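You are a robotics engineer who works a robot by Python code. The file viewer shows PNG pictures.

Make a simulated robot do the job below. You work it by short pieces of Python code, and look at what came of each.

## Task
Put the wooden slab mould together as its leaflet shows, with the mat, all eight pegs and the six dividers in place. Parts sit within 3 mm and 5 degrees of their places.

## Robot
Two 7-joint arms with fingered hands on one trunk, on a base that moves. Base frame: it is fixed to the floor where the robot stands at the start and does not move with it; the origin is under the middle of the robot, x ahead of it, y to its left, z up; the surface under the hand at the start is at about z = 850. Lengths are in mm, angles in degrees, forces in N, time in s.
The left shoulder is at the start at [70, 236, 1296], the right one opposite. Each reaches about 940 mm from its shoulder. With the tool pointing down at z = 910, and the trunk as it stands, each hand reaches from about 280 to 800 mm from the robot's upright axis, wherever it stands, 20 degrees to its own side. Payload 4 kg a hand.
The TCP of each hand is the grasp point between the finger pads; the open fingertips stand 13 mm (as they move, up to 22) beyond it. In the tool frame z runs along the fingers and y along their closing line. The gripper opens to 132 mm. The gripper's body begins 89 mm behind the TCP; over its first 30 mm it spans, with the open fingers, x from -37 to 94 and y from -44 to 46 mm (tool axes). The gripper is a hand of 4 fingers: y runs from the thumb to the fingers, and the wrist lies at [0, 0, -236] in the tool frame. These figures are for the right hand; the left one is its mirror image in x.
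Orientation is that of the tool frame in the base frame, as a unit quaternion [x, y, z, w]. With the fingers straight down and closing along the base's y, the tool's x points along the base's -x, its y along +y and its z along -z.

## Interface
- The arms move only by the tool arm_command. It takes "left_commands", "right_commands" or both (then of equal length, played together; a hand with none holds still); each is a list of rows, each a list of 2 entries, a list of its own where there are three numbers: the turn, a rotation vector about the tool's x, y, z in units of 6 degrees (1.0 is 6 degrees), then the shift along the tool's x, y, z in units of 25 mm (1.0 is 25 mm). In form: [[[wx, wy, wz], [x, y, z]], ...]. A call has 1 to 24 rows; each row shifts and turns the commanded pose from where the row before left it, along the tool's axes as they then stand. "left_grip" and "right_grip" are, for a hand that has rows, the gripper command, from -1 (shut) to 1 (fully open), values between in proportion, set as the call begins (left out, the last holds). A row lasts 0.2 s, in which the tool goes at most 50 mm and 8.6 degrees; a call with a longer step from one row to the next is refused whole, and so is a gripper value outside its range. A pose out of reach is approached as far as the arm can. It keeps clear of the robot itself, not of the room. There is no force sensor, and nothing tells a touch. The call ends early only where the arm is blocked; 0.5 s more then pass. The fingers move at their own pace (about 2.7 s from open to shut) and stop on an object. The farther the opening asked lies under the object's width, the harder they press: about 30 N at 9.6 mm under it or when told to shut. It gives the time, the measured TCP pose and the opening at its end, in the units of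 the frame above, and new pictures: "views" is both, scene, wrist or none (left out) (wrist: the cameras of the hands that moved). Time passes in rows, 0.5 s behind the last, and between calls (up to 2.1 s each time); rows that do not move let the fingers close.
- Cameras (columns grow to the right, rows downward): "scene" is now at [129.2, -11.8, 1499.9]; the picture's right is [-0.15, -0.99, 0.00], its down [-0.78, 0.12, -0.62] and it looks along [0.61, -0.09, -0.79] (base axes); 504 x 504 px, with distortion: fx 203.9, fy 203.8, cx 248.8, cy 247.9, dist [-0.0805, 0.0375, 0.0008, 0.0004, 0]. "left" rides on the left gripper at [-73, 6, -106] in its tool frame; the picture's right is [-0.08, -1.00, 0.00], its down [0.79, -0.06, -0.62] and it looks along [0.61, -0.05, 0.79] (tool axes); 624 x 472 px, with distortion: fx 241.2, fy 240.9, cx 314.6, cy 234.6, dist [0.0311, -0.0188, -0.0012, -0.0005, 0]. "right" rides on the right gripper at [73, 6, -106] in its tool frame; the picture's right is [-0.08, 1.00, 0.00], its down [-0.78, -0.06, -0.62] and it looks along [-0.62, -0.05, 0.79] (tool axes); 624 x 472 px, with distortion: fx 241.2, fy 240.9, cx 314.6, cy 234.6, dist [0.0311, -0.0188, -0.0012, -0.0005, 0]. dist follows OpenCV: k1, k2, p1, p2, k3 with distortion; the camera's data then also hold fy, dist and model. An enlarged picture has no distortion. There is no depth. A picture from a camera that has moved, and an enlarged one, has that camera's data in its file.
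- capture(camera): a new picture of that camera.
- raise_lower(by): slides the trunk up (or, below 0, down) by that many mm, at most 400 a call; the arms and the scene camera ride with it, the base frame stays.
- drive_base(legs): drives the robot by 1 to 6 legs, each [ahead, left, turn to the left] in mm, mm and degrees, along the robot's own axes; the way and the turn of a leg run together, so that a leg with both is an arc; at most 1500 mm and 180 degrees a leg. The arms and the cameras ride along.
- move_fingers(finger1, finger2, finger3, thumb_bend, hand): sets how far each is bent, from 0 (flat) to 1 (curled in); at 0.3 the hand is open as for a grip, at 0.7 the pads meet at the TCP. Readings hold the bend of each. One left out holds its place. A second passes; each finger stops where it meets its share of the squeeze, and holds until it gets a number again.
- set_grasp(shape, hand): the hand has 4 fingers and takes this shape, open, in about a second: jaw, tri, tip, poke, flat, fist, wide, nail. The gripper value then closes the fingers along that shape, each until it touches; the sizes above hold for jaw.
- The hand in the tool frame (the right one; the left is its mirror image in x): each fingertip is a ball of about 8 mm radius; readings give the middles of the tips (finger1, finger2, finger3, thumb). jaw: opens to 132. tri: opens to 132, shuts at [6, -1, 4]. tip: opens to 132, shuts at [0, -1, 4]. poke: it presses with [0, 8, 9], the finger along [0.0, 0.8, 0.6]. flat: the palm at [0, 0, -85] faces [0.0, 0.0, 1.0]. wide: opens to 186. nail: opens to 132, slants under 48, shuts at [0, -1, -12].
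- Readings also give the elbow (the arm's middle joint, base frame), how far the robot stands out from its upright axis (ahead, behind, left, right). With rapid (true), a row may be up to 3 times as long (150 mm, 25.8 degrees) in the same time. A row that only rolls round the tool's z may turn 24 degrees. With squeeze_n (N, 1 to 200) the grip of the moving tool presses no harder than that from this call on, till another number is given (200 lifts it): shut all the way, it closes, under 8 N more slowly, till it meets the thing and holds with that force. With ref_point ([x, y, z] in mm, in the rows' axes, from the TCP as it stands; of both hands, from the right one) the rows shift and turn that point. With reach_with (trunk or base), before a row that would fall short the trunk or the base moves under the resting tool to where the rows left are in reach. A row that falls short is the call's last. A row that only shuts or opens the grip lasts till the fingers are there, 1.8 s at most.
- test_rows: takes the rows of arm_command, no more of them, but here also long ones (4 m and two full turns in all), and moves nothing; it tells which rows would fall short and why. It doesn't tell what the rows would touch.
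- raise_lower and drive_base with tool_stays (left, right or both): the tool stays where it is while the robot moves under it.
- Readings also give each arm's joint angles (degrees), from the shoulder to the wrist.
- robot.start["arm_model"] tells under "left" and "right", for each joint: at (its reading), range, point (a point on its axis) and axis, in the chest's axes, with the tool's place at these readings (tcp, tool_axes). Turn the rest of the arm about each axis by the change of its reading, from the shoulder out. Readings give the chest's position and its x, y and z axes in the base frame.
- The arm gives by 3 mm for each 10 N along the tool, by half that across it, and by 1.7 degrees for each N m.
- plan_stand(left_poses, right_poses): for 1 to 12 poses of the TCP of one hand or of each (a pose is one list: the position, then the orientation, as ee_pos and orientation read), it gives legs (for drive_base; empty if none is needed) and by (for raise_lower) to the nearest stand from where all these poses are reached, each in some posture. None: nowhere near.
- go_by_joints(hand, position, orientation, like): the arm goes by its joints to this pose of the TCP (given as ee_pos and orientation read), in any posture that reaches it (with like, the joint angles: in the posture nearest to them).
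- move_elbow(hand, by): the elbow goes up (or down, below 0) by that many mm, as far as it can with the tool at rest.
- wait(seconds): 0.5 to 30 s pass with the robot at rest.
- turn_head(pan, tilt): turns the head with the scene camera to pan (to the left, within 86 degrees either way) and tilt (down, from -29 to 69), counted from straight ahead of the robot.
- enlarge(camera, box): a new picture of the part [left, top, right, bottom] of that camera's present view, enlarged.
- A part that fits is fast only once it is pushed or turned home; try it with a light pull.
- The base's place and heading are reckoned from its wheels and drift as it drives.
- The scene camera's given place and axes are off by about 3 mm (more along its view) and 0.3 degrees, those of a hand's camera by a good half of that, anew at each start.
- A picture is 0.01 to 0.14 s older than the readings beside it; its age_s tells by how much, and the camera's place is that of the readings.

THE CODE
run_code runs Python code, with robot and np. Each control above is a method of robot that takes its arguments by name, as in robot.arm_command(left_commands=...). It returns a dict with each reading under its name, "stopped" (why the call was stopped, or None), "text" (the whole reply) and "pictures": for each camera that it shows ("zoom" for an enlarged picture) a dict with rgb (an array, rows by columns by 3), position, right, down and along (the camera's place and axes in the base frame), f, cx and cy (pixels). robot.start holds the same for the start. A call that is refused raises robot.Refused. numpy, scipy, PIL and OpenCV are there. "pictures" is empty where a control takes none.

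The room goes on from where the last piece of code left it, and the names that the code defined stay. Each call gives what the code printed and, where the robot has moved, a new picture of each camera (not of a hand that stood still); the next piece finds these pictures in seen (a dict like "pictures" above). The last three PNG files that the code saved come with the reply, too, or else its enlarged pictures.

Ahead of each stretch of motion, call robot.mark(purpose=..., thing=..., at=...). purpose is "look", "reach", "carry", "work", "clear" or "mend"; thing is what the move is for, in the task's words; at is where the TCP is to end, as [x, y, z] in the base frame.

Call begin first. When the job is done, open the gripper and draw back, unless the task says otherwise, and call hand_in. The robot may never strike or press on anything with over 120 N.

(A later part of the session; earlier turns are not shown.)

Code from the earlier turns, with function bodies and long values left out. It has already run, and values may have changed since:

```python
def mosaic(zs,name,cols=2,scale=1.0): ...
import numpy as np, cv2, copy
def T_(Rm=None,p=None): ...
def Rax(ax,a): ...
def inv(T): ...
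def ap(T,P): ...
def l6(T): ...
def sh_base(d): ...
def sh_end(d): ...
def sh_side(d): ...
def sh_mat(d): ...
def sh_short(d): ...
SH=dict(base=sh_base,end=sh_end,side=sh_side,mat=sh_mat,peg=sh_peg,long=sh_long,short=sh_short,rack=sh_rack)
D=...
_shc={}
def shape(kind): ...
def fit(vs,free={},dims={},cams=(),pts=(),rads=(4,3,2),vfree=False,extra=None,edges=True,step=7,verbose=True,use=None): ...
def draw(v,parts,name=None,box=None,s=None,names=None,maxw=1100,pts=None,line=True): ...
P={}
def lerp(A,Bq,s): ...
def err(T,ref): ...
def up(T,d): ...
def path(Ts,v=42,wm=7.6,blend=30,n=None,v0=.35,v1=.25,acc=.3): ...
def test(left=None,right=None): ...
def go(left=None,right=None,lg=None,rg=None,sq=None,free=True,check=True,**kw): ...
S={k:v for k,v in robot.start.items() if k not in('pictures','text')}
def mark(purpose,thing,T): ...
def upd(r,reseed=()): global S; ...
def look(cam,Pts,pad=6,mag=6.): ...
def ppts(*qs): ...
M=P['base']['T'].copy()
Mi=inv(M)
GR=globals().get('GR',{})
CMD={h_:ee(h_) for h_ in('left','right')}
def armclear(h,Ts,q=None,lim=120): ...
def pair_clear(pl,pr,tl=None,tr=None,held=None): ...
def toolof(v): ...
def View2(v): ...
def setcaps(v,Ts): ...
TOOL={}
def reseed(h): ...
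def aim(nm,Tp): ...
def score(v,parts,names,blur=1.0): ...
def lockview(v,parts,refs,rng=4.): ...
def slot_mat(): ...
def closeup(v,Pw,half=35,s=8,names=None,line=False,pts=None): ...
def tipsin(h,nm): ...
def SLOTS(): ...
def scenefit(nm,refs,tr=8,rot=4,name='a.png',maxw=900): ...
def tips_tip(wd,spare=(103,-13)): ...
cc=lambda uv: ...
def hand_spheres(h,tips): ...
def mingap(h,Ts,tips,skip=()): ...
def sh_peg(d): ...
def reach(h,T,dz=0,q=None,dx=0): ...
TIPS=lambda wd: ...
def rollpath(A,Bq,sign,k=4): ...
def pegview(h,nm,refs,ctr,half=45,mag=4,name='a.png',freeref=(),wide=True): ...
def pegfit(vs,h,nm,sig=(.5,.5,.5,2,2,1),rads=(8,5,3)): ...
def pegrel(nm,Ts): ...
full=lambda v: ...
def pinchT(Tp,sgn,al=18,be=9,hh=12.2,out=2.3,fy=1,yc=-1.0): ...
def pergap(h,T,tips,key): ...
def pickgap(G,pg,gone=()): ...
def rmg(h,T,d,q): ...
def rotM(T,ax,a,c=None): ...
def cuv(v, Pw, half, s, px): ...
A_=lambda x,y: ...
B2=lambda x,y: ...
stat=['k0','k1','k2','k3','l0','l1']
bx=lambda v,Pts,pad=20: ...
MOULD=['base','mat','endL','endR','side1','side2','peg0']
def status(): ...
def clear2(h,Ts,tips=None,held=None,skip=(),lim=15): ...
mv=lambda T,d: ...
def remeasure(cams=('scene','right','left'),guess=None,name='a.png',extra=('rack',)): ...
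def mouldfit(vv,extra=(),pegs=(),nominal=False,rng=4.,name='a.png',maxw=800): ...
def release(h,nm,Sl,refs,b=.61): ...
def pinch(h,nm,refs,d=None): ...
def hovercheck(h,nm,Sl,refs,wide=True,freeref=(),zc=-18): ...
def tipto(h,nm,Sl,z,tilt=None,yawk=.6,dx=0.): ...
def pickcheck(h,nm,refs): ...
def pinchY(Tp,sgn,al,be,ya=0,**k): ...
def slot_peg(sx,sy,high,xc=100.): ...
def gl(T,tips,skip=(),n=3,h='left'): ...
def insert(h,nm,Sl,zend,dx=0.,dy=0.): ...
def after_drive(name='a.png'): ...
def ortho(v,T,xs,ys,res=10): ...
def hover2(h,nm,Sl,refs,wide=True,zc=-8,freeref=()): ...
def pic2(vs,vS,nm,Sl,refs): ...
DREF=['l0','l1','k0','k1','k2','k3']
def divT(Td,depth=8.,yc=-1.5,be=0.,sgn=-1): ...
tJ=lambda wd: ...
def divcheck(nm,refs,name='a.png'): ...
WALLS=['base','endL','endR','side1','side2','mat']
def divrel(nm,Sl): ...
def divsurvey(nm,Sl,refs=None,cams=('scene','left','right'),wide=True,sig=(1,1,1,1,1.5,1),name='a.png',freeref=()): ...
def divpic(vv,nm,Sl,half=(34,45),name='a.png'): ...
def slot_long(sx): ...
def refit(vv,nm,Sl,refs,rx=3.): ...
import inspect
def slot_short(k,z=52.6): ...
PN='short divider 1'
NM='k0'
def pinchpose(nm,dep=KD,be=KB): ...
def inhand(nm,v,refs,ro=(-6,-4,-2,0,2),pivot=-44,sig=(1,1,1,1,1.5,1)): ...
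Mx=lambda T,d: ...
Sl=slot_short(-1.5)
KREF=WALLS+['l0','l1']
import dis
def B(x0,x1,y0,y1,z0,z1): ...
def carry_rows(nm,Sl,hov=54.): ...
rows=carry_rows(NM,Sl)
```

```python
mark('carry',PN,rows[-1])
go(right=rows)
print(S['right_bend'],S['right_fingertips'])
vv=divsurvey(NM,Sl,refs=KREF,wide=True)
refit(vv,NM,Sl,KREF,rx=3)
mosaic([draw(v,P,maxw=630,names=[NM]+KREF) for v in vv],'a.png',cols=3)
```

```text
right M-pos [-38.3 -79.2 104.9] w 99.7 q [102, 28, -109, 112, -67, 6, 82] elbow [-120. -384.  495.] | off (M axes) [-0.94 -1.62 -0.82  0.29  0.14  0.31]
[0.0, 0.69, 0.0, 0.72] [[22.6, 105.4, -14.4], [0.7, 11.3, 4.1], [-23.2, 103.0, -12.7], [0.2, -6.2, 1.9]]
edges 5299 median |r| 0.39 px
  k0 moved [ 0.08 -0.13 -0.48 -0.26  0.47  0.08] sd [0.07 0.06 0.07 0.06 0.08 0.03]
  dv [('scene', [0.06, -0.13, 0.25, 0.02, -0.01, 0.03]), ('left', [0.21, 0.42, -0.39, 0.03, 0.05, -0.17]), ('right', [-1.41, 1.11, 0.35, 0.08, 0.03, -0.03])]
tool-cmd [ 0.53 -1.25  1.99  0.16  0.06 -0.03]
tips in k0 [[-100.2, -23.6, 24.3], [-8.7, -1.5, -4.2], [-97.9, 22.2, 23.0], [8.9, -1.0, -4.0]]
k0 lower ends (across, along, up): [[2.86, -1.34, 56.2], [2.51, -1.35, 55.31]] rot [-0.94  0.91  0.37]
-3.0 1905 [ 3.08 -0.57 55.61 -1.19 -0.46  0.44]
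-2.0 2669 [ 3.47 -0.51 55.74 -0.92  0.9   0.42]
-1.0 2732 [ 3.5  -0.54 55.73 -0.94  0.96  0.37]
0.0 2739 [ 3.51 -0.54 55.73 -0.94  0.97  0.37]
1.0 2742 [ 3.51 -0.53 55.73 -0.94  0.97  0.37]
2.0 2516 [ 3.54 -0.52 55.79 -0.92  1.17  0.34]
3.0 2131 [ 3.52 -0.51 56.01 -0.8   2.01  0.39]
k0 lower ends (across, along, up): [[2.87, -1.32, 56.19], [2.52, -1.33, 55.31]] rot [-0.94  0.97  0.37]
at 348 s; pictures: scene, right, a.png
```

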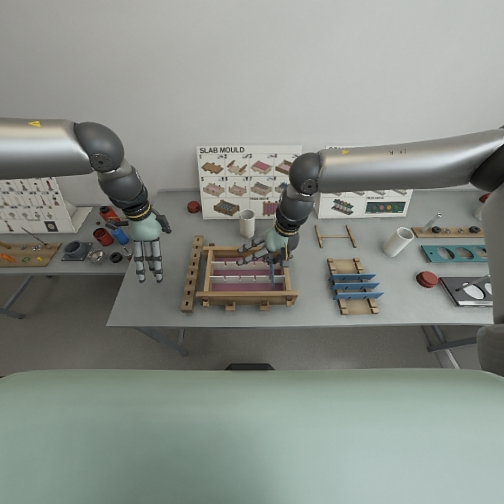

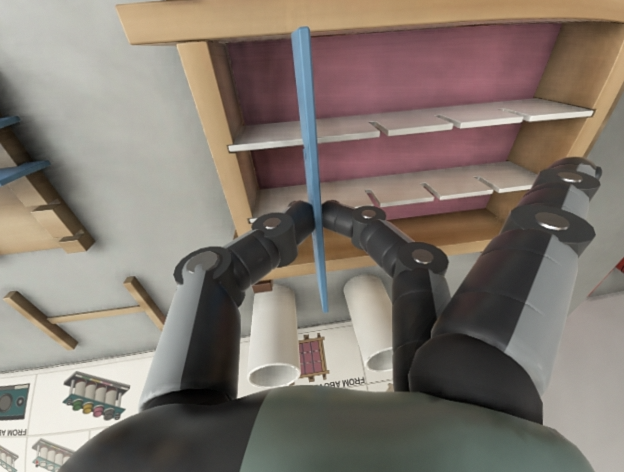

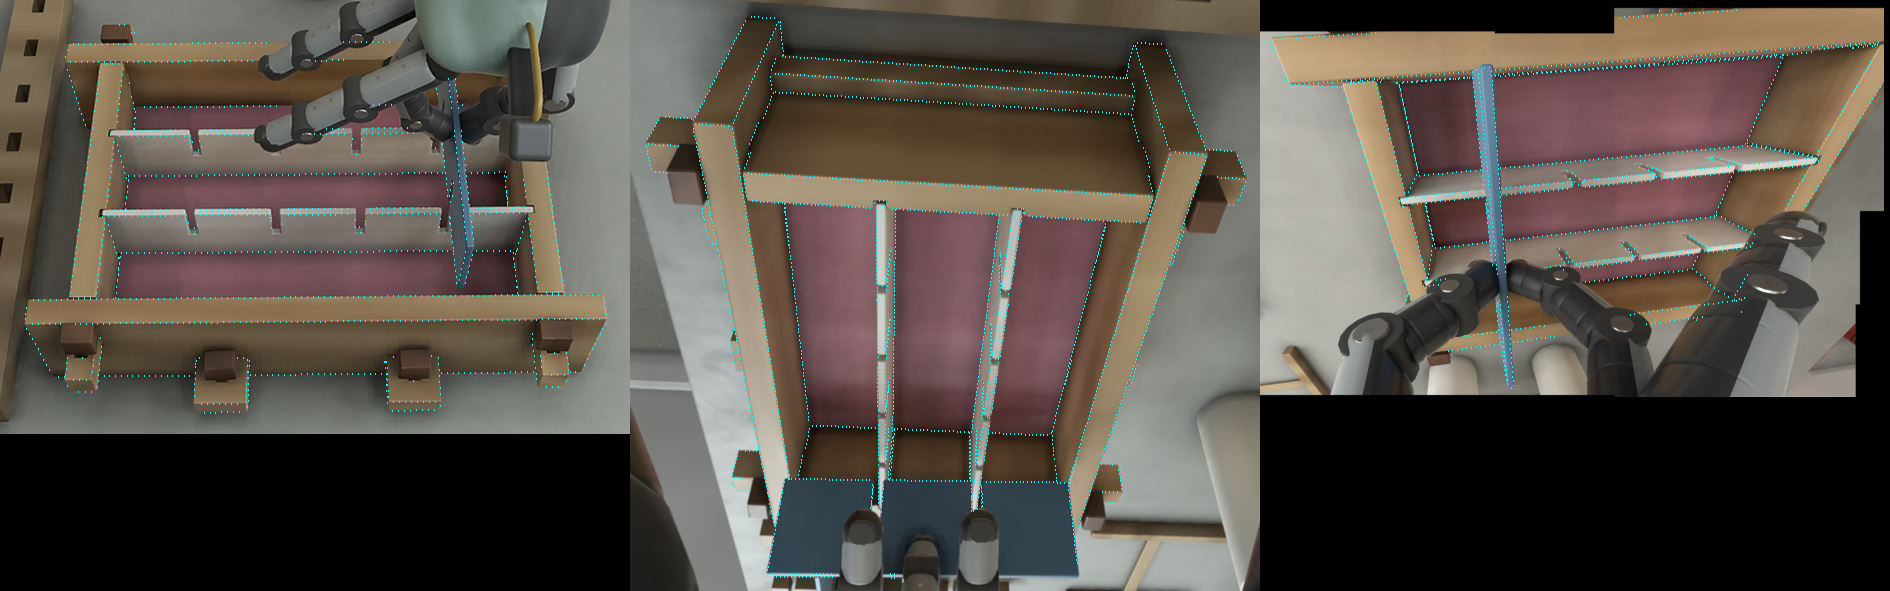

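```python
def kmove(z,off=(0,0),v=8,rot=1.,first=None):
    """move the held short divider to height z over its seat, by a step counted from the commanded pose"""
    des=Sl@T_(None,[off[0],off[1],z]); now=P[NM]['T']
    if rot<1:   # take out only a part of the turn, about the middle of the lower edge
        piv=T_(None,[0,0,-D['dH']]); a=now@piv; b=des@piv; mid=lerp(a,b,rot); mid[:3,3]=b[:3,3]; des=mid@inv(piv)
    Cn=des@inv(now)@CMD['right']; e=err(Cn,CMD['right']); print('step',e.round(2))
    Ws=[CMD['right'],Cn] if first is None else [CMD['right'],up(Cn,-e[2]-first),Cn]
    rows=path(Ws,v=v,blend=1.5)
    mark('carry',PN,Cn); go(right=rows)
def klook(pic=True,rx=2):
    vv=divsurvey(NM,Sl,refs=KREF,wide=False)
    best=None; T0=P[NM]['T'].copy()
    for ro in np.arange(-rx,rx+.1,1.):
        P[NM]['T']=T0@T_(None,[0,0,-5])@T_(Rax('y',ro))@T_(None,[0,0,5])
        fit([(v,P) for v in vv],[(P[NM],[1,1,1,1,1.5,1])],rads=(4,3,2),use=[NM],verbose=False,step=10); sc=sum(score(v,P,[NM]) for v in vv)
        if best is None or sc>best[0]: best=(sc,P[NM]['T'].copy())
    P[NM]['T']=best[1]
    if NM in GR: GR[NM]=('right',inv(TOOL['right'])@P[NM]['T'])
    print('best',round(best[0]),l6(inv(Sl)@P[NM]['T']).round(2)); divrel(NM,Sl)
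    if pic:
        ims=[closeup(vv[0],ap(Sl,[0,-D['kp'],-5]),half=60,s=450/120,line=True,names=[NM]+KREF),closeup(vv[2],ap(Sl,[0,-D['kp'],-5]),half=110,s=450/220,line=True,names=[NM]+KREF)]
        ims+=[closeup(vv[1],ap(Sl,[0,sy*52,0]),half=150,s=450/300,line=True,names=[NM]+KREF) for sy in (-1,1)]
        mosaic(ims,'a.png',cols=4)
    return vv
kmove(50.8,v=5)
vv=klook()
```

```text
step [ 0.54  3.47 -4.93 -0.96 -0.95 -0.37]
right M-pos [-38.5 -75.4 102.2] w 99.7 q [102, 27, -109, 112, -67, 5, 84] elbow [-120. -376.  492.] | off (M axes) [-0.75  0.36  2.23  0.02  0.08 -0.14]
edges 5184 median |r| 0.37 px
  k0 moved [-0.03 -0.04  0.02  0.02 -0.02 -0.02] sd [0.06 0.07 0.08 0.07 0.07 0.03]
  dv [('scene', [0.12, -0.16, -0.03, 0.02, 0.0, 0.05]), ('left', [0.15, 0.6, -0.34, 0.03, 0.05, -0.17]), ('right', [-0.92, -0.18, 0.59, 0.03, 0.11, 0.02])]
tool-cmd [ 1.37 -1.55  0.5  -0.01  0.05 -0.02]
tips in k0 [[-100.3, -23.6, 24.2], [-8.8, -1.4, -4.2], [-98.0, 22.3, 22.8], [8.9, -1.0, -4.0]]
k0 lower ends (across, along, up): [[0.01, 0.05, 51.53], [0.14, 0.05, 51.51]] rot [-0.02 -0.13 -0.13]
best 2591 [-0.02  0.15 51.51 -0.03 -0.12 -0.13]
k0 lower ends (across, along, up): [[0.02, 0.12, 51.53], [0.15, 0.12, 51.5]] rot [-0.03 -0.12 -0.13]
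at 349 s; pictures: scene, right, a.png
```

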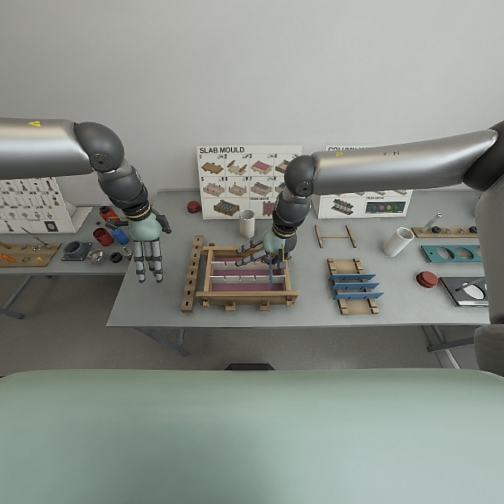

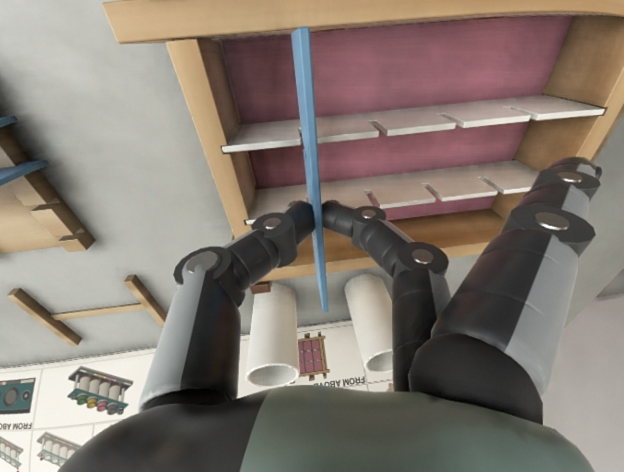

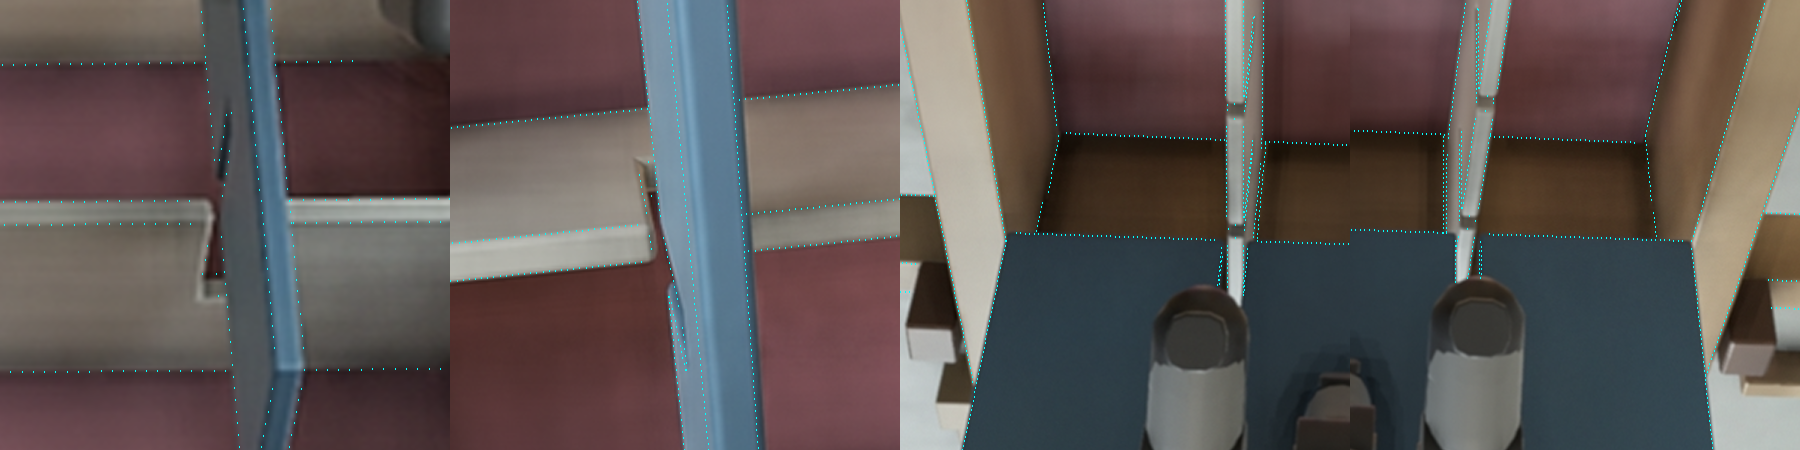

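```python
kmove(27.8,v=8)
vv=klook()
```

```text
step [ -0.14  -0.03 -23.72   0.12  -0.03   0.13]
right M-pos [-38.6 -75.3  77.8] w 99.7 q [99, 26, -110, 111, -66, 2, 83] elbow [-114. -371.  477.] | off (M axes) [ 0.03  0.11 -0.68 -0.02  0.15 -0.01]
edges 5120 median |r| 0.43 px
  k0 moved [-0.12  0.09  0.21 -0.   -0.1  -0.02] sd [0.06 0.06 0.08 0.07 0.08 0.03]
  dv [('scene', [0.08, -0.17, -0.06, 0.02, -0.0, 0.04]), ('left', [0.14, 0.52, -0.36, 0.04, 0.05, -0.17]), ('right', [-1.69, 0.54, 0.97, 0.02, 0.05, 0.07])]
tool-cmd [ 1.54 -1.39  0.56 -0.07 -0.07 -0.12]
tips in k0 [[-100.2, -23.7, 24.2], [-8.7, -1.6, -4.4], [-98.0, 22.1, 22.8], [8.9, -1.1, -4.1]]
k0 lower ends (across, along, up): [[-0.27, 0.28, 27.32], [-0.15, 0.28, 27.3]] rot [-0.02 -0.14 -0.12]
best 2335 [-0.3   0.24 27.32 -0.02 -0.12 -0.11]
k0 lower ends (across, along, up): [[-0.26, 0.22, 27.33], [-0.15, 0.22, 27.31]] rot [-0.02 -0.12 -0.11]
at 351 s; pictures: scene, right, a.png
```

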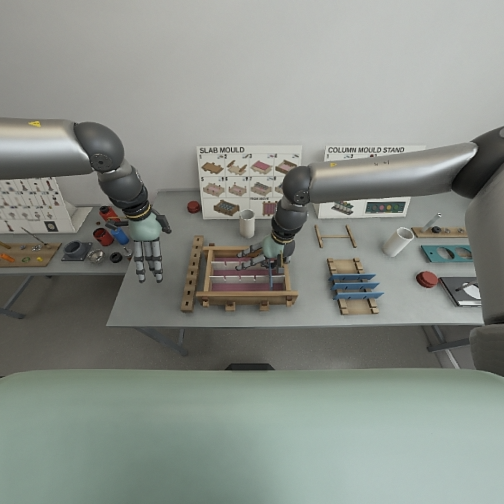

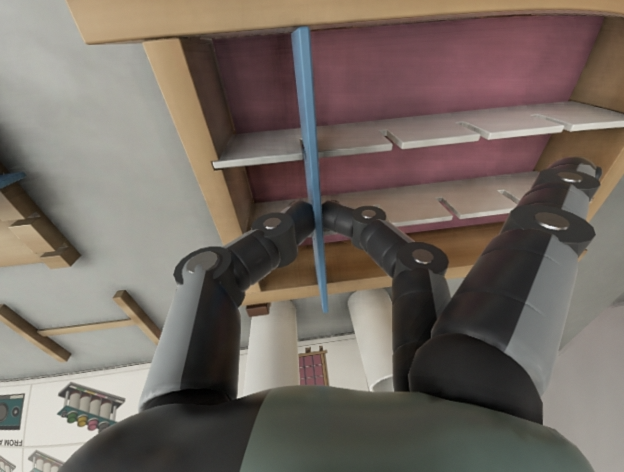

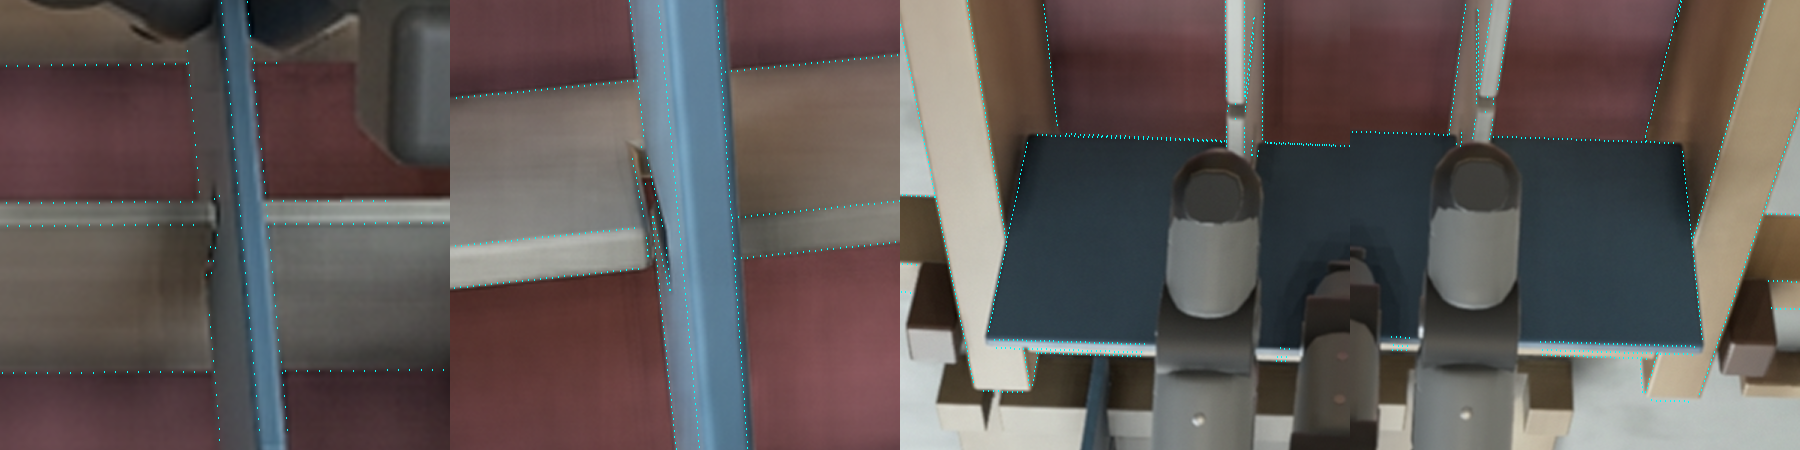

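```python
G0=GR[NM][1].copy()
kmove(20.5,v=6)
vv=klook(pic=False)
d=l6(inv(Sl)@P[NM]['T']); slip=l6(inv(G0)@GR[NM][1]); print('slip',slip.round(2))
if d[2]<22.3 and abs(slip[2])<1.2 and abs(d[3])<.8:
    print(gl(aim(NM,Sl),S['right_fingertips'],skip=(NM,),h='right',n=4))
    kmove(0.3,v=8); vv=klook()
```

```text
step [-0.23 -0.31 -6.82  0.12 -0.02  0.11]
right M-pos [-37.3 -75.5  70.2] w 99.7 q [98, 26, -111, 110, -65, 1, 82] elbow [-116. -374.  470.] | off (M axes) [ 1.58  0.16 -0.78 -0.33 -0.12 -0.12]
edges 5085 median |r| 0.41 px
  k0 moved [-0.02 -0.03  0.01 -0.07 -0.06  0.17] sd [0.05 0.06 0.07 0.06 0.07 0.04]
  dv [('scene', [0.12, -0.17, -0.07, 0.02, -0.0, 0.04]), ('left', [0.23, 0.47, -0.28, 0.01, 0.04, -0.17]), ('right', [-0.5, 1.07, 0.14, 0.03, 0.05, 0.06])]
tool-cmd [ 0.53 -1.4   1.31  0.15  0.1  -0.12]
tips in k0 [[-100.3, -23.3, 24.2], [-8.7, -1.5, -4.4], [-97.9, 22.5, 22.8], [8.9, -1.0, -4.1]]
k0 lower ends (across, along, up): [[0.01, 0.42, 20.54], [-0.03, 0.42, 20.43]] rot [-0.12 -0.17  0.05]
best 2510 [-0.13  0.52 20.48 -0.12 -0.16  0.04]
k0 lower ends (across, along, up): [[0.02, 0.42, 20.53], [-0.02, 0.42, 20.42]] rot [-0.12 -0.16  0.04]
slip [ 0.01 -0.06  0.01 -0.06 -0.04  0.16]
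[('endL', 14.9), ('l1', 15.2), ('l0', 15.4), ('mat', 36.6)]
step [ -0.5   -0.13 -20.18   0.16  -0.12  -0.04]
right M-pos [-38.5 -75.1  50.4] w 99.7 q [97, 26, -113, 110, -63, -1, 82] elbow [-114. -373.  464.] | off (M axes) [-0.68  0.52  0.38  0.34 -0.3   0.14]
edges 4751 median |r| 0.45 px
  k0 moved [-0.13 -0.14 -0.2  -0.2   0.11 -0.11] sd [0.05 0.07 0.08 0.07 0.08 0.04]
  dv [('scene', [0.13, -0.25, -0.15, 0.01, -0.0, 0.04]), ('left', [0.27, 0.48, -0.37, 0.02, 0.03, -0.18]), ('right', [-1.92, 0.56, 1.27, -0.01, 0.03, 0.05])]
tool-cmd [ 0.75 -2.51  0.78  0.14  0.09 -0.18]
tips in k0 [[-100.2, -23.4, 24.0], [-8.6, -1.3, -4.2], [-97.9, 22.4, 22.8], [9.0, -0.8, -3.9]]
k0 lower ends (across, along, up): [[0.1, -0.53, -0.06], [0.14, -0.53, 0.07]] rot [ 0.14  0.45 -0.05]
best 2182 [ 0.51 -0.58  0.01  0.13  0.47 -0.04]
k0 lower ends (across, along, up): [[0.1, -0.47, -0.05], [0.13, -0.47, 0.07]] rot [ 0.13  0.47 -0.04]
at 353 s; pictures: scene, right, a.png
```

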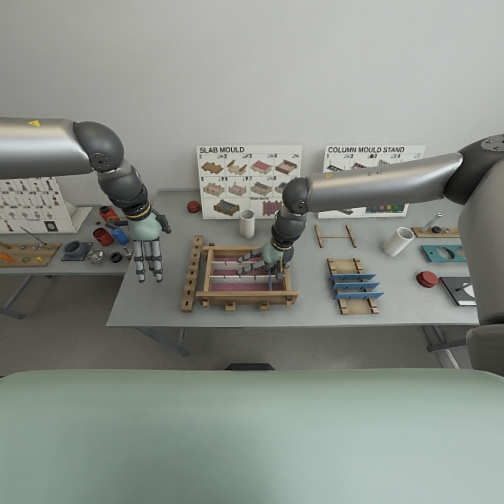

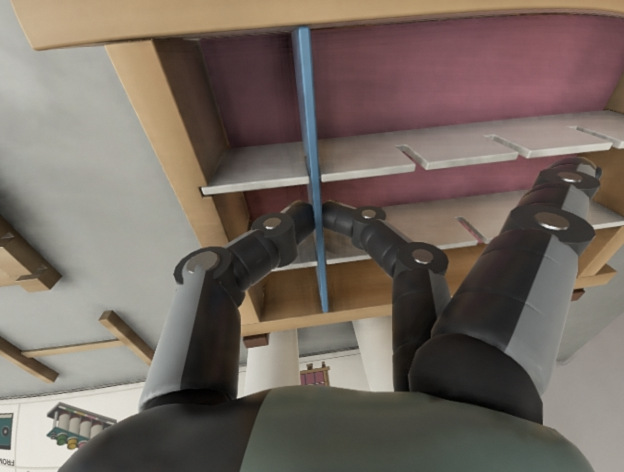

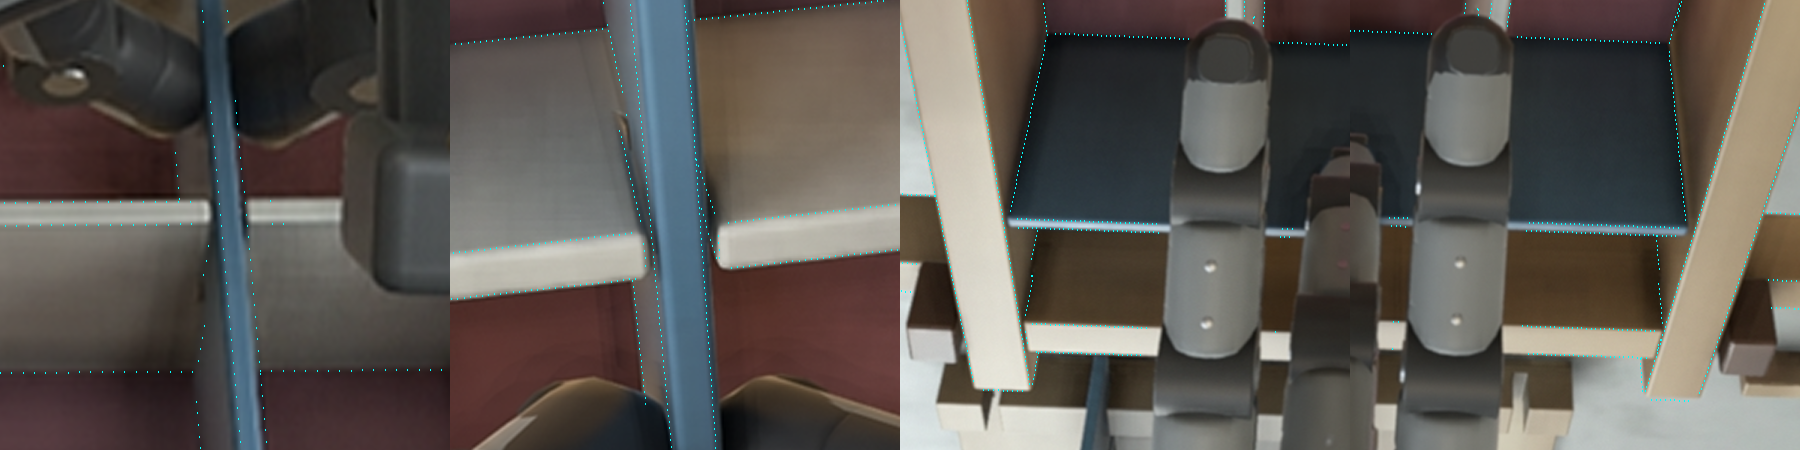

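```python
def krelease():
    Cc=CMD['right'].copy(); mark('clear',PN,up(Cc,40))
    upd(robot.move_fingers(finger2=.655,thumb_bend=.68,hand='right'))
    del GR[NM]; MOULD.append(NM); print(S['right_bend'],S['right_fingertips'])
def kreach_rows(nm,dep=6.,be=4.,hov=19):
    Gk=pinchpose(nm,dep,be); Hk=up(Gk,hov); Cc=CMD['right']; zC=(Mi@Cc)[2,3]; zH=(Mi@Hk)[2,3]
    return Gk,path([Cc,up(Cc,105-zC),up(Hk,100-zH),Hk],v=42,wm=7.6,blend=28)
krelease()
reseed('right')
NM='k1'; PN='short divider 2'
G,rows=kreach_rows(NM)
print(gl(G,S['right_fingertips'],skip=(NM,),h='right'))
clear2('right',rows,lim=30); print(test(right=rows))
```

```text
[0.0, 0.65, 0.02, 0.68] [[22.6, 105.4, -14.4], [0.1, 16.5, 5.7], [-22.7, 102.4, -13.1], [-0.5, -12.8, 4.6]]
[('k2', 3.6), ('divrack', 16.4), ('k3', 28.2)]
right 17 rows: k0 4.1 | k0 10.6 | - | - | - | - | - | - | - | - | - | - | - | - | - | k1 17.7 | k1 9.9
True
at 354 s; pictures: scene, right
```

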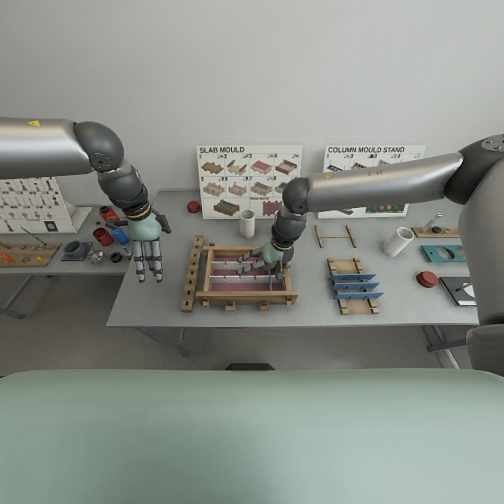

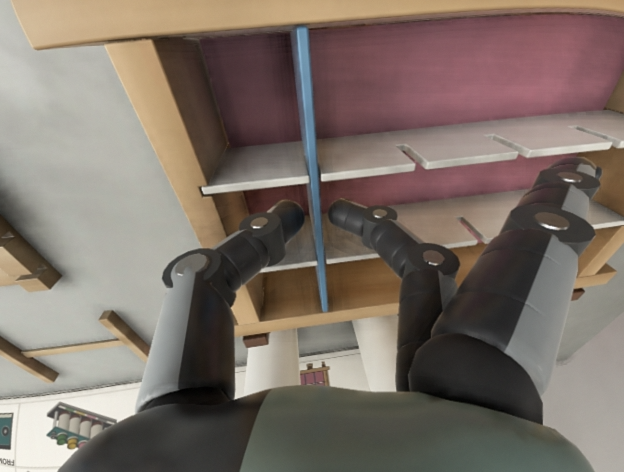

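```python
def pinchpose(nm,dep=4.3,be=3.5,pt=(0,.3,3.0)):
    """tool pose that puts the point where the tips will meet at depth dep under the top edge"""
    Gk=divT(P[nm]['T'],dep,0,be); c=ap(inv(P[nm]['T'])@Gk,np.array(pt))
    return mv(Gk,P[nm]['T'][:3,:3]@(np.array([0,0,-dep])-c))
G,rows=kreach_rows(NM,4.3,3.5)
print(gl(G,S['right_fingertips'],skip=(NM,),h='right'), ap(inv(P[NM]['T'])@G,S['right_fingertips']).round(1))
mark('reach',PN,G)
go(right=rows)
v=divcheck(NM,DREF)
```

```text
[('k2', 5.1), ('divrack', 16.2), ('k3', 29.6)] [[-103.8  -22.6   19.5]
 [ -16.3   -0.1   -6. ]
 [-100.9   22.7   18. ]
 [  13.     0.5   -6.7]]
right M-pos [-117.6 -367.7   44. ] w 107.3 q [110, 67, -130, 122, -70, -2, -39] elbow [-285. -555.  467.] | off (M axes) [-1.74  2.42 -0.61 -0.11  0.02  0.07]
edges 928 median |r| 0.33 px
  k1 moved [-0.06 -0.32  0.03  0.01  0.23 -0.02] sd [0.06 0.07 0.09 0.05 0.09 0.05]
tool-cmd [ 0.3   0.74  1.5  -0.17 -0.12 -0.1 ] [-116.42 -370.48   26.99    0.05    0.02   -0.  ]
tips in k1 [[-105.3, -19.0, 38.9], [-17.7, 3.4, 13.8], [-102.4, 26.7, 35.6], [11.6, 4.0, 13.2]]
a.png box 7 -11 scale 0.923
at 359 s; pictures: scene, right, a.png
```

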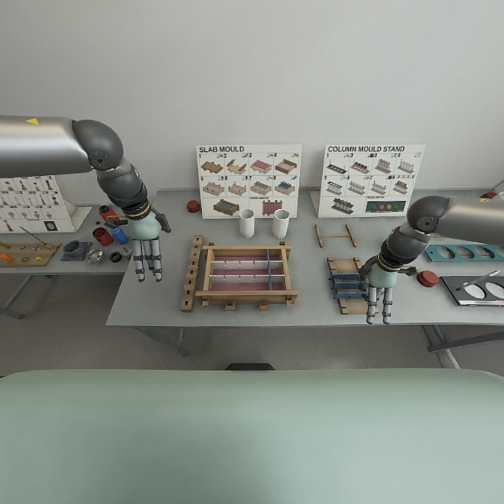

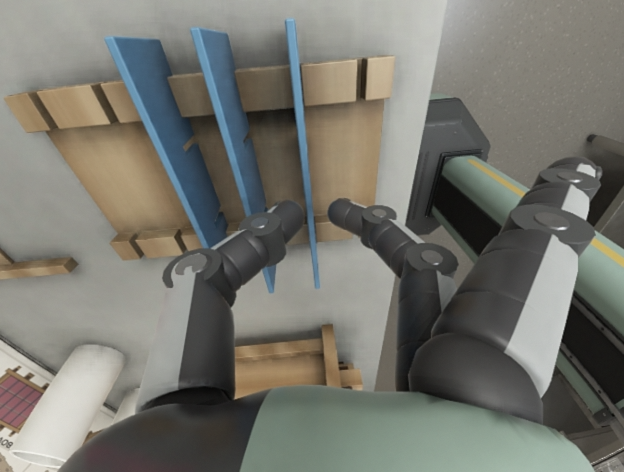

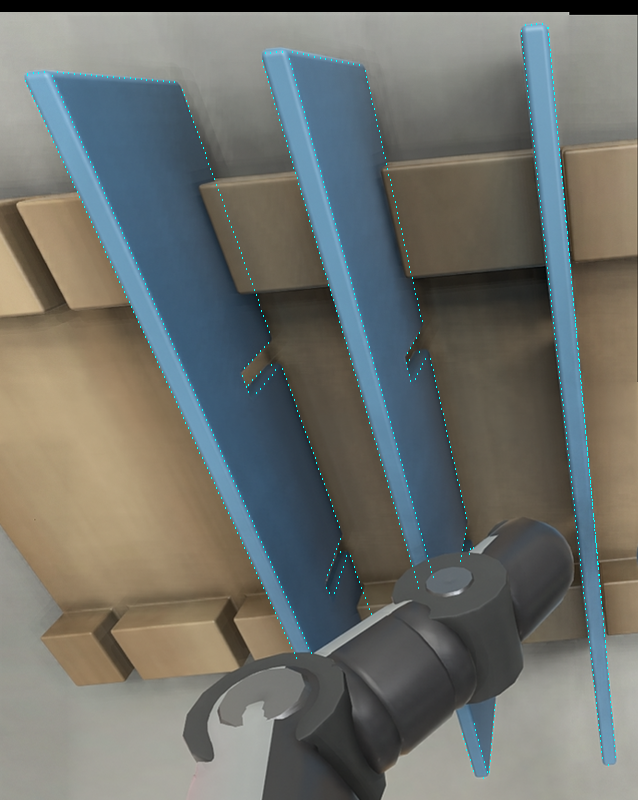

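```python
def kdown(bias=(.4,.3,-.2),**kw):
    reseed('right'); Gk=Mx(pinchpose(NM,**kw),bias)
    rows=path([CMD['right'],up(Gk,10),Gk],v=10,blend=6)
    clear2('right',rows); mark('reach',PN,Gk); go(right=rows)
    return divcheck(NM,DREF)
v=kdown()
```

```text
right 5 rows: k1 6.3 | k1 4.0 | k1 3.3 | k1 3.4 | k1 3.4
right M-pos [-115.  -371.5   24.2] w 107.3 q [102, 67, -125, 118, -69, -4, -42] elbow [-281. -556.  451.] | off (M axes) [ 0.58 -1.34 -1.23 -0.1   0.52  0.09]
edges 920 median |r| 0.34 px
  k1 moved [ 0.22  0.94  0.02  0.01 -0.52 -0.09] sd [0.06 0.37 0.1  0.05 0.08 0.05]
tool-cmd [ 0.57  1.76  0.61 -0.2  -0.15 -0.1 ] [-116.2  -369.53   27.02    0.06   -0.5    -0.09]
tips in k1 [[-102.2, -22.8, 20.4], [-15.1, -0.4, -6.6], [-99.4, 22.9, 17.0], [14.2, 0.3, -7.8]]
a.png box -18 -15 scale 0.871
at 360 s; pictures: scene, right, a.png
```

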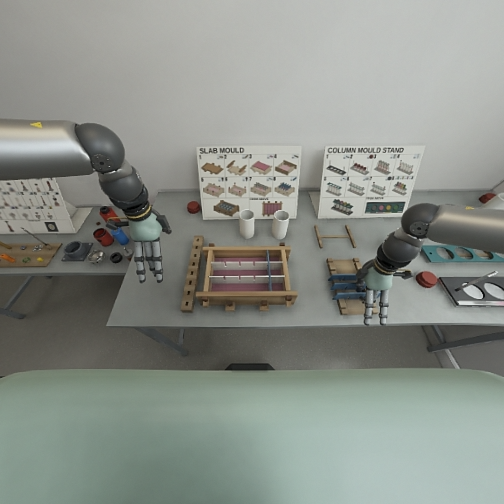

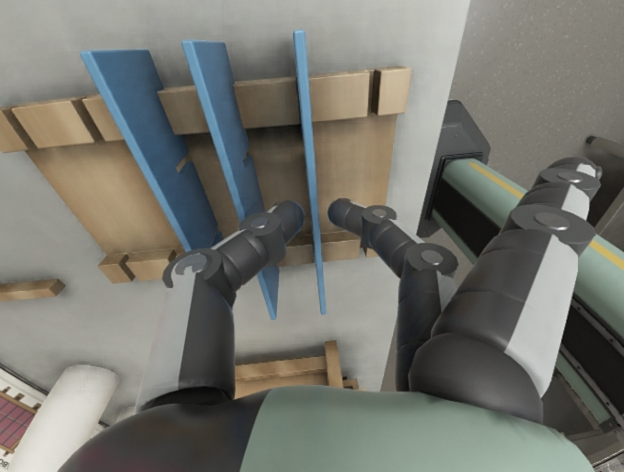

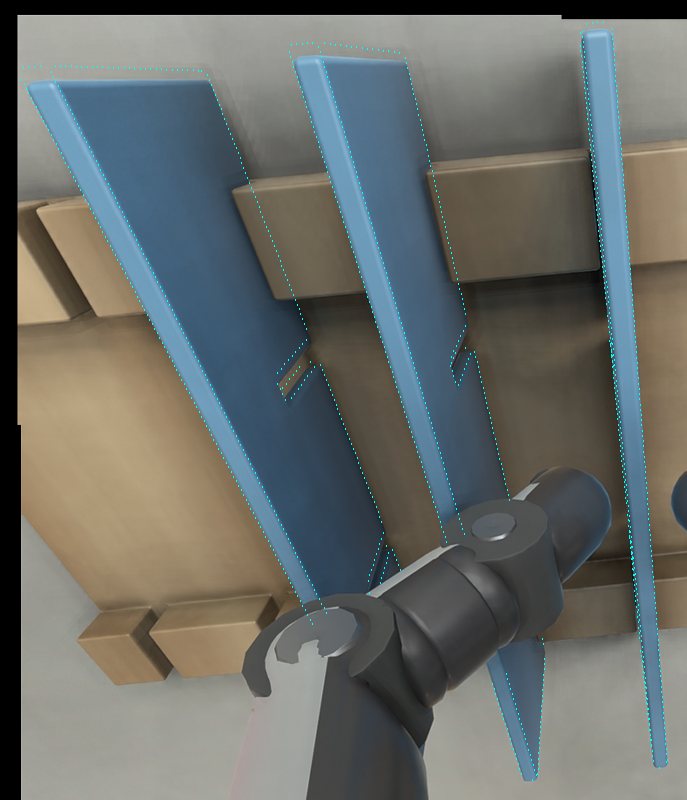

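```python
def relock(v,refs,ys=(-4,-2,0,2,4)):
    """second look at the camera's place: several starts along the dividers, best score wins"""
    best=None; d0=v['dv'].copy()
    for y in ys:
        v['dv']=d0.copy(); v['dv'][:3]+=M[:3,:3]@np.array([0,y,0.])
        fit([(v,P)],[],rads=(5,3,2),vfree=True,use=refs,verbose=False); sc=score(v,P,refs)
        if best is None or sc>best[0]: best=(sc,v['dv'].copy())
    v['dv']=best[1]; TOOL['right']=toolof(v)
P[NM]['T']=Mx(P[NM]['T'],[0,-.65,0])
relock(v,DREF); print(err(TOOL['right'],CMD['right']).round(2)); tipsin('right',NM)
draw(v,P,'b.png',maxw=600,names=DREF)
upd(robot.move_fingers(finger2=.75,thumb_bend=.72,hand='right'))
print(S['right_bend'],S['right_fingertips'])
DREF.remove(NM); stat.remove(NM)
v=look('right',ppts(NM,*DREF),pad=8,mag=3); View2(v); setcaps(v,{}); lockview(v,{**P,NM:dict(P[NM],skip=True)},DREF); setcaps(v,{}); relock(v,DREF)
inhand(NM,v,DREF,ro=(-8,-6,-4,-2,0,2,4,6),sig=(1,1,.1,.05,1.5,.5))
draw(v,P,'a.png',maxw=600,names=[NM]+DREF)
```

```text
[ 0.55  0.17  0.79 -0.03 -0.14 -0.08]
tips in k1 [[-102.2, -23.9, 20.5], [-15.1, -1.3, -6.4], [-99.4, 21.8, 17.3], [14.2, -0.7, -7.6]]
b.png box -13 -4 scale 0.659
[0.0, 0.69, 0.03, 0.7] [[22.6, 105.4, -14.4], [-0.7, 11.0, 2.5], [-23.1, 102.3, -11.5], [-0.2, -5.8, 3.2]]
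k1 [-118.26 -370.09   26.92    0.04   -2.22   -0.02] tool-cmd [ 0.56 -0.23  1.39 -0.   -0.21 -0.08]
tips in k1 [[-99.5, -24.3, 24.0], [-7.4, -1.0, -2.8], [-96.7, 21.4, 20.7], [9.2, -1.5, -5.2]]
a.png box -9 -3 scale 0.664
at 361 s; pictures: scene, right, b.png, a.png
```

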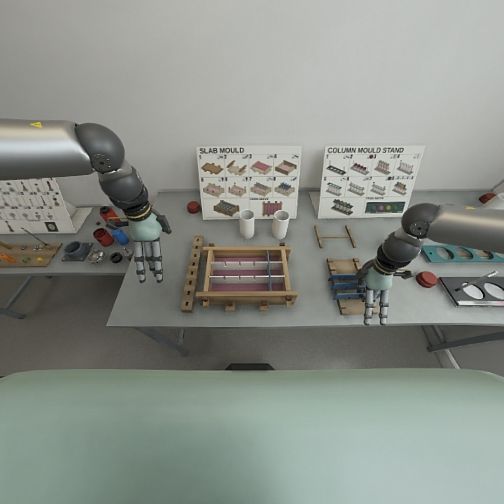

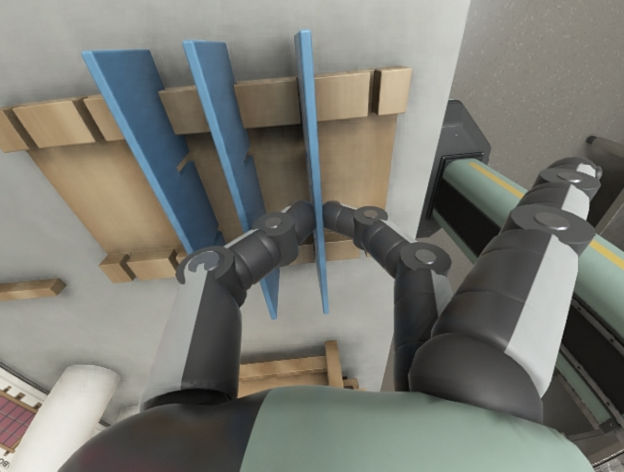

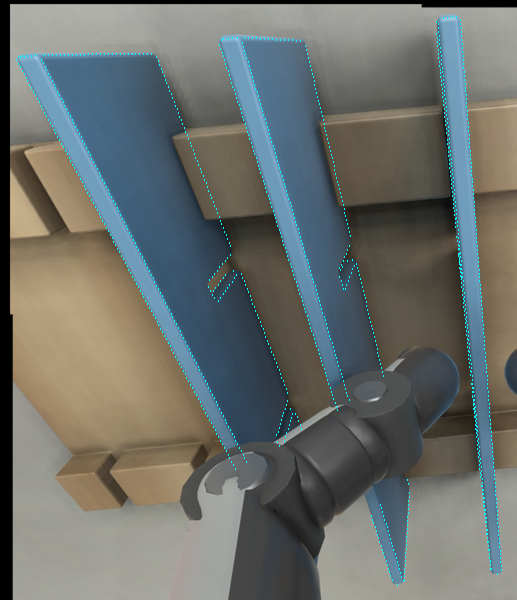

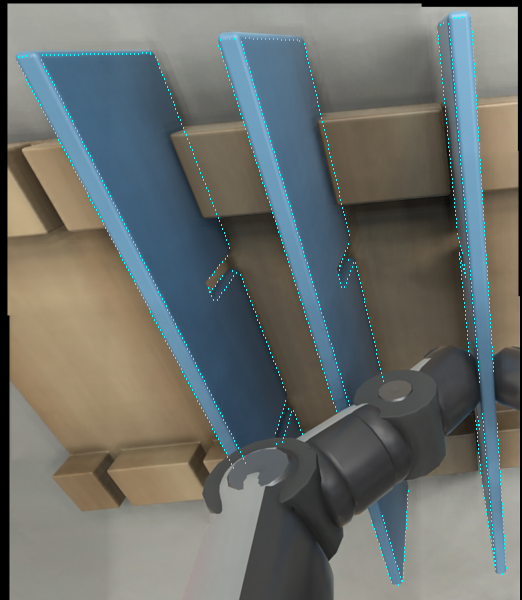

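```python
def kcarry(k):
    global Sl
    reseed('right'); Sl=slot_short(k); g=GR[NM][1]
    # expect it to settle in the pinch as the first one did
    piv=T_(None,[0,0,-4.]); a=g@piv; a[:3,:3]=G0[:3,:3]; gexp=a@inv(piv)
    Hh=Sl@T_(None,[0,0,54.])@inv(gexp); Cc=CMD['right']; zH=(Mi@Hh)[2,3]; zC=(Mi@Cc)[2,3]
    C1=Mx(Cc,[.8,0,5]); 
    rows=[C1]+list(path([C1,up(C1,zH+17-zC),up(Hh,22),Hh],v=36,wm=7.4,blend=28))
    clear2('right',rows,held=NM,lim=25); print('arms',pair_clear([CMD['left']]*len(rows),rows))
    return rows,gexp
rows,gexp=kcarry(-.5); print(len(rows),l6(inv(gexp)@GR[NM][1]).round(2))
```

```text
right 19 rows: p-divrack -11.0 | p-divrack -9.2 | p-divrack 5.3 | - | - | - | - | - | - | - | - | - | - | p-peg3 24.2 | p-peg3 23.9 | - | p-side1 21.8 | p-side1 13.2 | p-side1 5.0
hand-hand [508, 508, 507, 501, 486, 460, 435, 410, 386, 350, 316, 284, 255, 229, 206, 178, 159, 155, 157]
arms None
19 [ 0.02 -0.06 -0.    0.8   0.27 -0.11]
at 361 s; pictures: none, as the robot has not moved
```

```python
mark('carry',PN,rows[-1])
go(right=rows)
print(S['right_bend'],S['right_fingertips'])
GR[NM]=('right',gexp); KREF=WALLS+['l0','l1','k0']
vv=divsurvey(NM,Sl,refs=KREF,wide=True)
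refit(vv,NM,Sl,KREF,rx=3)
mosaic([draw(v,P,maxw=630,names=[NM]+KREF) for v in vv],'a.png',cols=3)
```

```text
right M-pos [-39.8 -28.9 105.7] w 99.0 q [100, 20, -105, 108, -69, 4, 87] elbow [-103. -336.  485.] | off (M axes) [-1.67  0.14  0.62 -0.01 -0.27  0.33]
[0.0, 0.69, 0.03, 0.7] [[22.6, 105.4, -14.4], [-0.7, 11.0, 2.5], [-23.1, 102.3, -11.5], [0.7, -5.0, 1.7]]
edges 5583 median |r| 0.44 px
  k1 moved [ 0.14 -0.03  0.31  0.28 -0.39 -0.03] sd [0.07 0.06 0.06 0.06 0.07 0.03]
  dv [('scene', [0.02, -0.11, 0.16, 0.02, -0.01, 0.03]), ('left', [0.14, 0.93, -0.8, -0.08, -0.03, -0.03]), ('right', [0.03, 1.8, -0.04, 0.01, -0.04, 0.04])]
tool-cmd [ 1.95 -1.36  0.92  0.03  0.07 -0.09]
tips in k1 [[-100.2, -24.2, 21.1], [-7.5, -0.8, -3.4], [-97.3, 21.5, 18.2], [8.5, -2.3, -4.0]]
k1 lower ends (across, along, up): [[0.23, 0.54, 55.82], [0.02, 0.54, 56.3]] rot [0.51 1.59 0.23]
-3.0 1701 [ 1.24  0.06 55.98  0.45  0.26  0.46]
-2.0 2210 [ 1.34  0.15 56.    0.55  1.32  0.33]
-1.0 2561 [ 1.46  0.11 56.04  0.5   1.58  0.23]
0.0 2581 [ 1.47  0.12 56.03  0.49  1.6   0.22]
1.0 2562 [ 1.46  0.11 56.04  0.5   1.59  0.23]
2.0 2116 [ 1.18 -0.11 56.44  0.64  2.4   0.56]
3.0 2168 [ 1.38  0.04 56.21  0.53  1.95  0.33]
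k1 lower ends (across, along, up): [[0.23, 0.52, 55.82], [0.03, 0.52, 56.29]] rot [0.49 1.6  0.22]
at 366 s; pictures: scene, right, a.png
```

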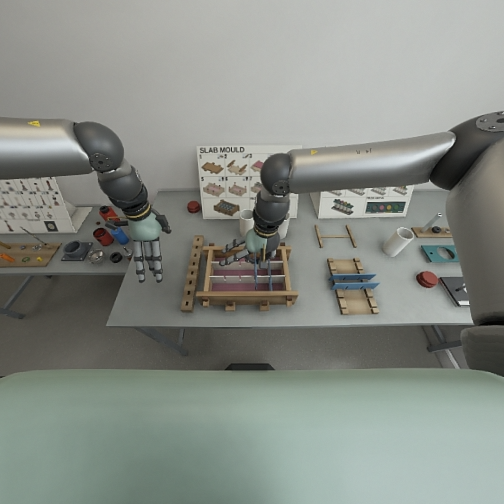

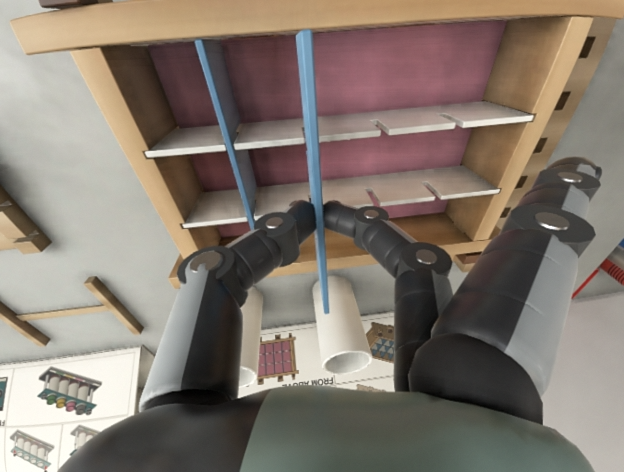

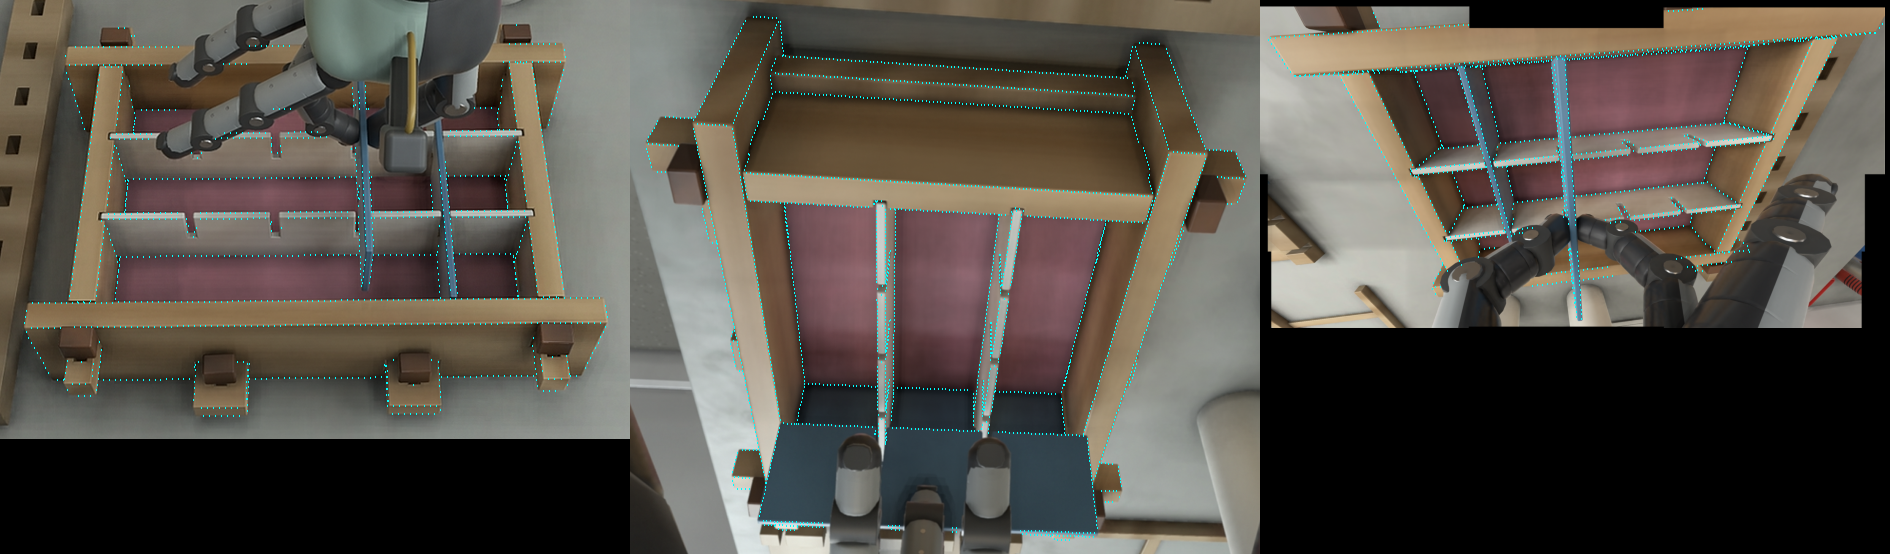

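```python
def refresh(vv,k):
    global Sl
    ks=[q for q in KREF if q[0] in 'lk']
    fit([(v,P) for v in vv],[(P[q],[.4,.6,.1,.1,.4,.2]) for q in ks]+[(P[NM],[1,1,1,1,1.5,1])],rads=(3,2),vfree=True,use=KREF+[NM],verbose=False)
    for v in vv:
        if v['cam']!='scene': TOOL[v['cam']]=toolof(v)
    GR[NM]=('right',inv(TOOL['right'])@P[NM]['T'])
    for q in ks: print(q,l6(inv(P['base']['T'])@P[q]['T']).round(2))
    Sl=slot_short(k); divrel(NM,Sl)
refresh(vv,-.5)
kmove(50.8,v=5)
vv=klook()
```

```text
l0 [-26.9   -0.92  52.9   -0.03  -0.16  -0.14]
l1 [27.17 -0.27 52.58 -0.01 -0.13 -0.06]
k0 [ -0.49 -74.51  52.6    0.2    0.   -89.17]
k1 lower ends (across, along, up): [[0.53, 0.6, 55.91], [0.17, 0.6, 56.36]] rot [0.48 1.53 0.39]
step [-0.26  1.58 -5.22 -1.54  0.46 -0.39]
right M-pos [-39.4 -28.2 101.6] w 99.0 q [100, 19, -106, 107, -70, 5, 88] elbow [-101. -330.  487.] | off (M axes) [ 0.63 -0.8   1.12  0.22  0.13 -0.28]
edges 5471 median |r| 0.38 px
  k1 moved [ 0.05  0.03 -0.05 -0.02  0.06 -0.01] sd [0.06 0.06 0.07 0.06 0.07 0.03]
  dv [('scene', [-0.05, -0.23, 0.02, 0.01, 0.0, 0.03]), ('left', [0.29, 0.98, -0.76, -0.08, -0.06, -0.02]), ('right', [-0.71, 1.44, 1.08, 0.08, -0.1, -0.01])]
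tool-cmd [ 1.4   0.26  0.49 -0.11  0.11  0.12]
tips in k1 [[-100.3, -24.3, 21.0], [-7.6, -0.9, -3.4], [-97.4, 21.4, 18.1], [8.4, -2.3, -3.9]]
k1 lower ends (across, along, up): [[-0.75, -0.06, 51.42], [-0.68, -0.06, 51.29]] rot [-0.15  0.21 -0.07]
best 2443 [-0.54  0.06 51.36 -0.15  0.22 -0.07]
k1 lower ends (across, along, up): [[-0.75, -0.06, 51.43], [-0.69, -0.06, 51.29]] rot [-0.15  0.22 -0.07]
at 367 s; pictures: scene, right, a.png
```

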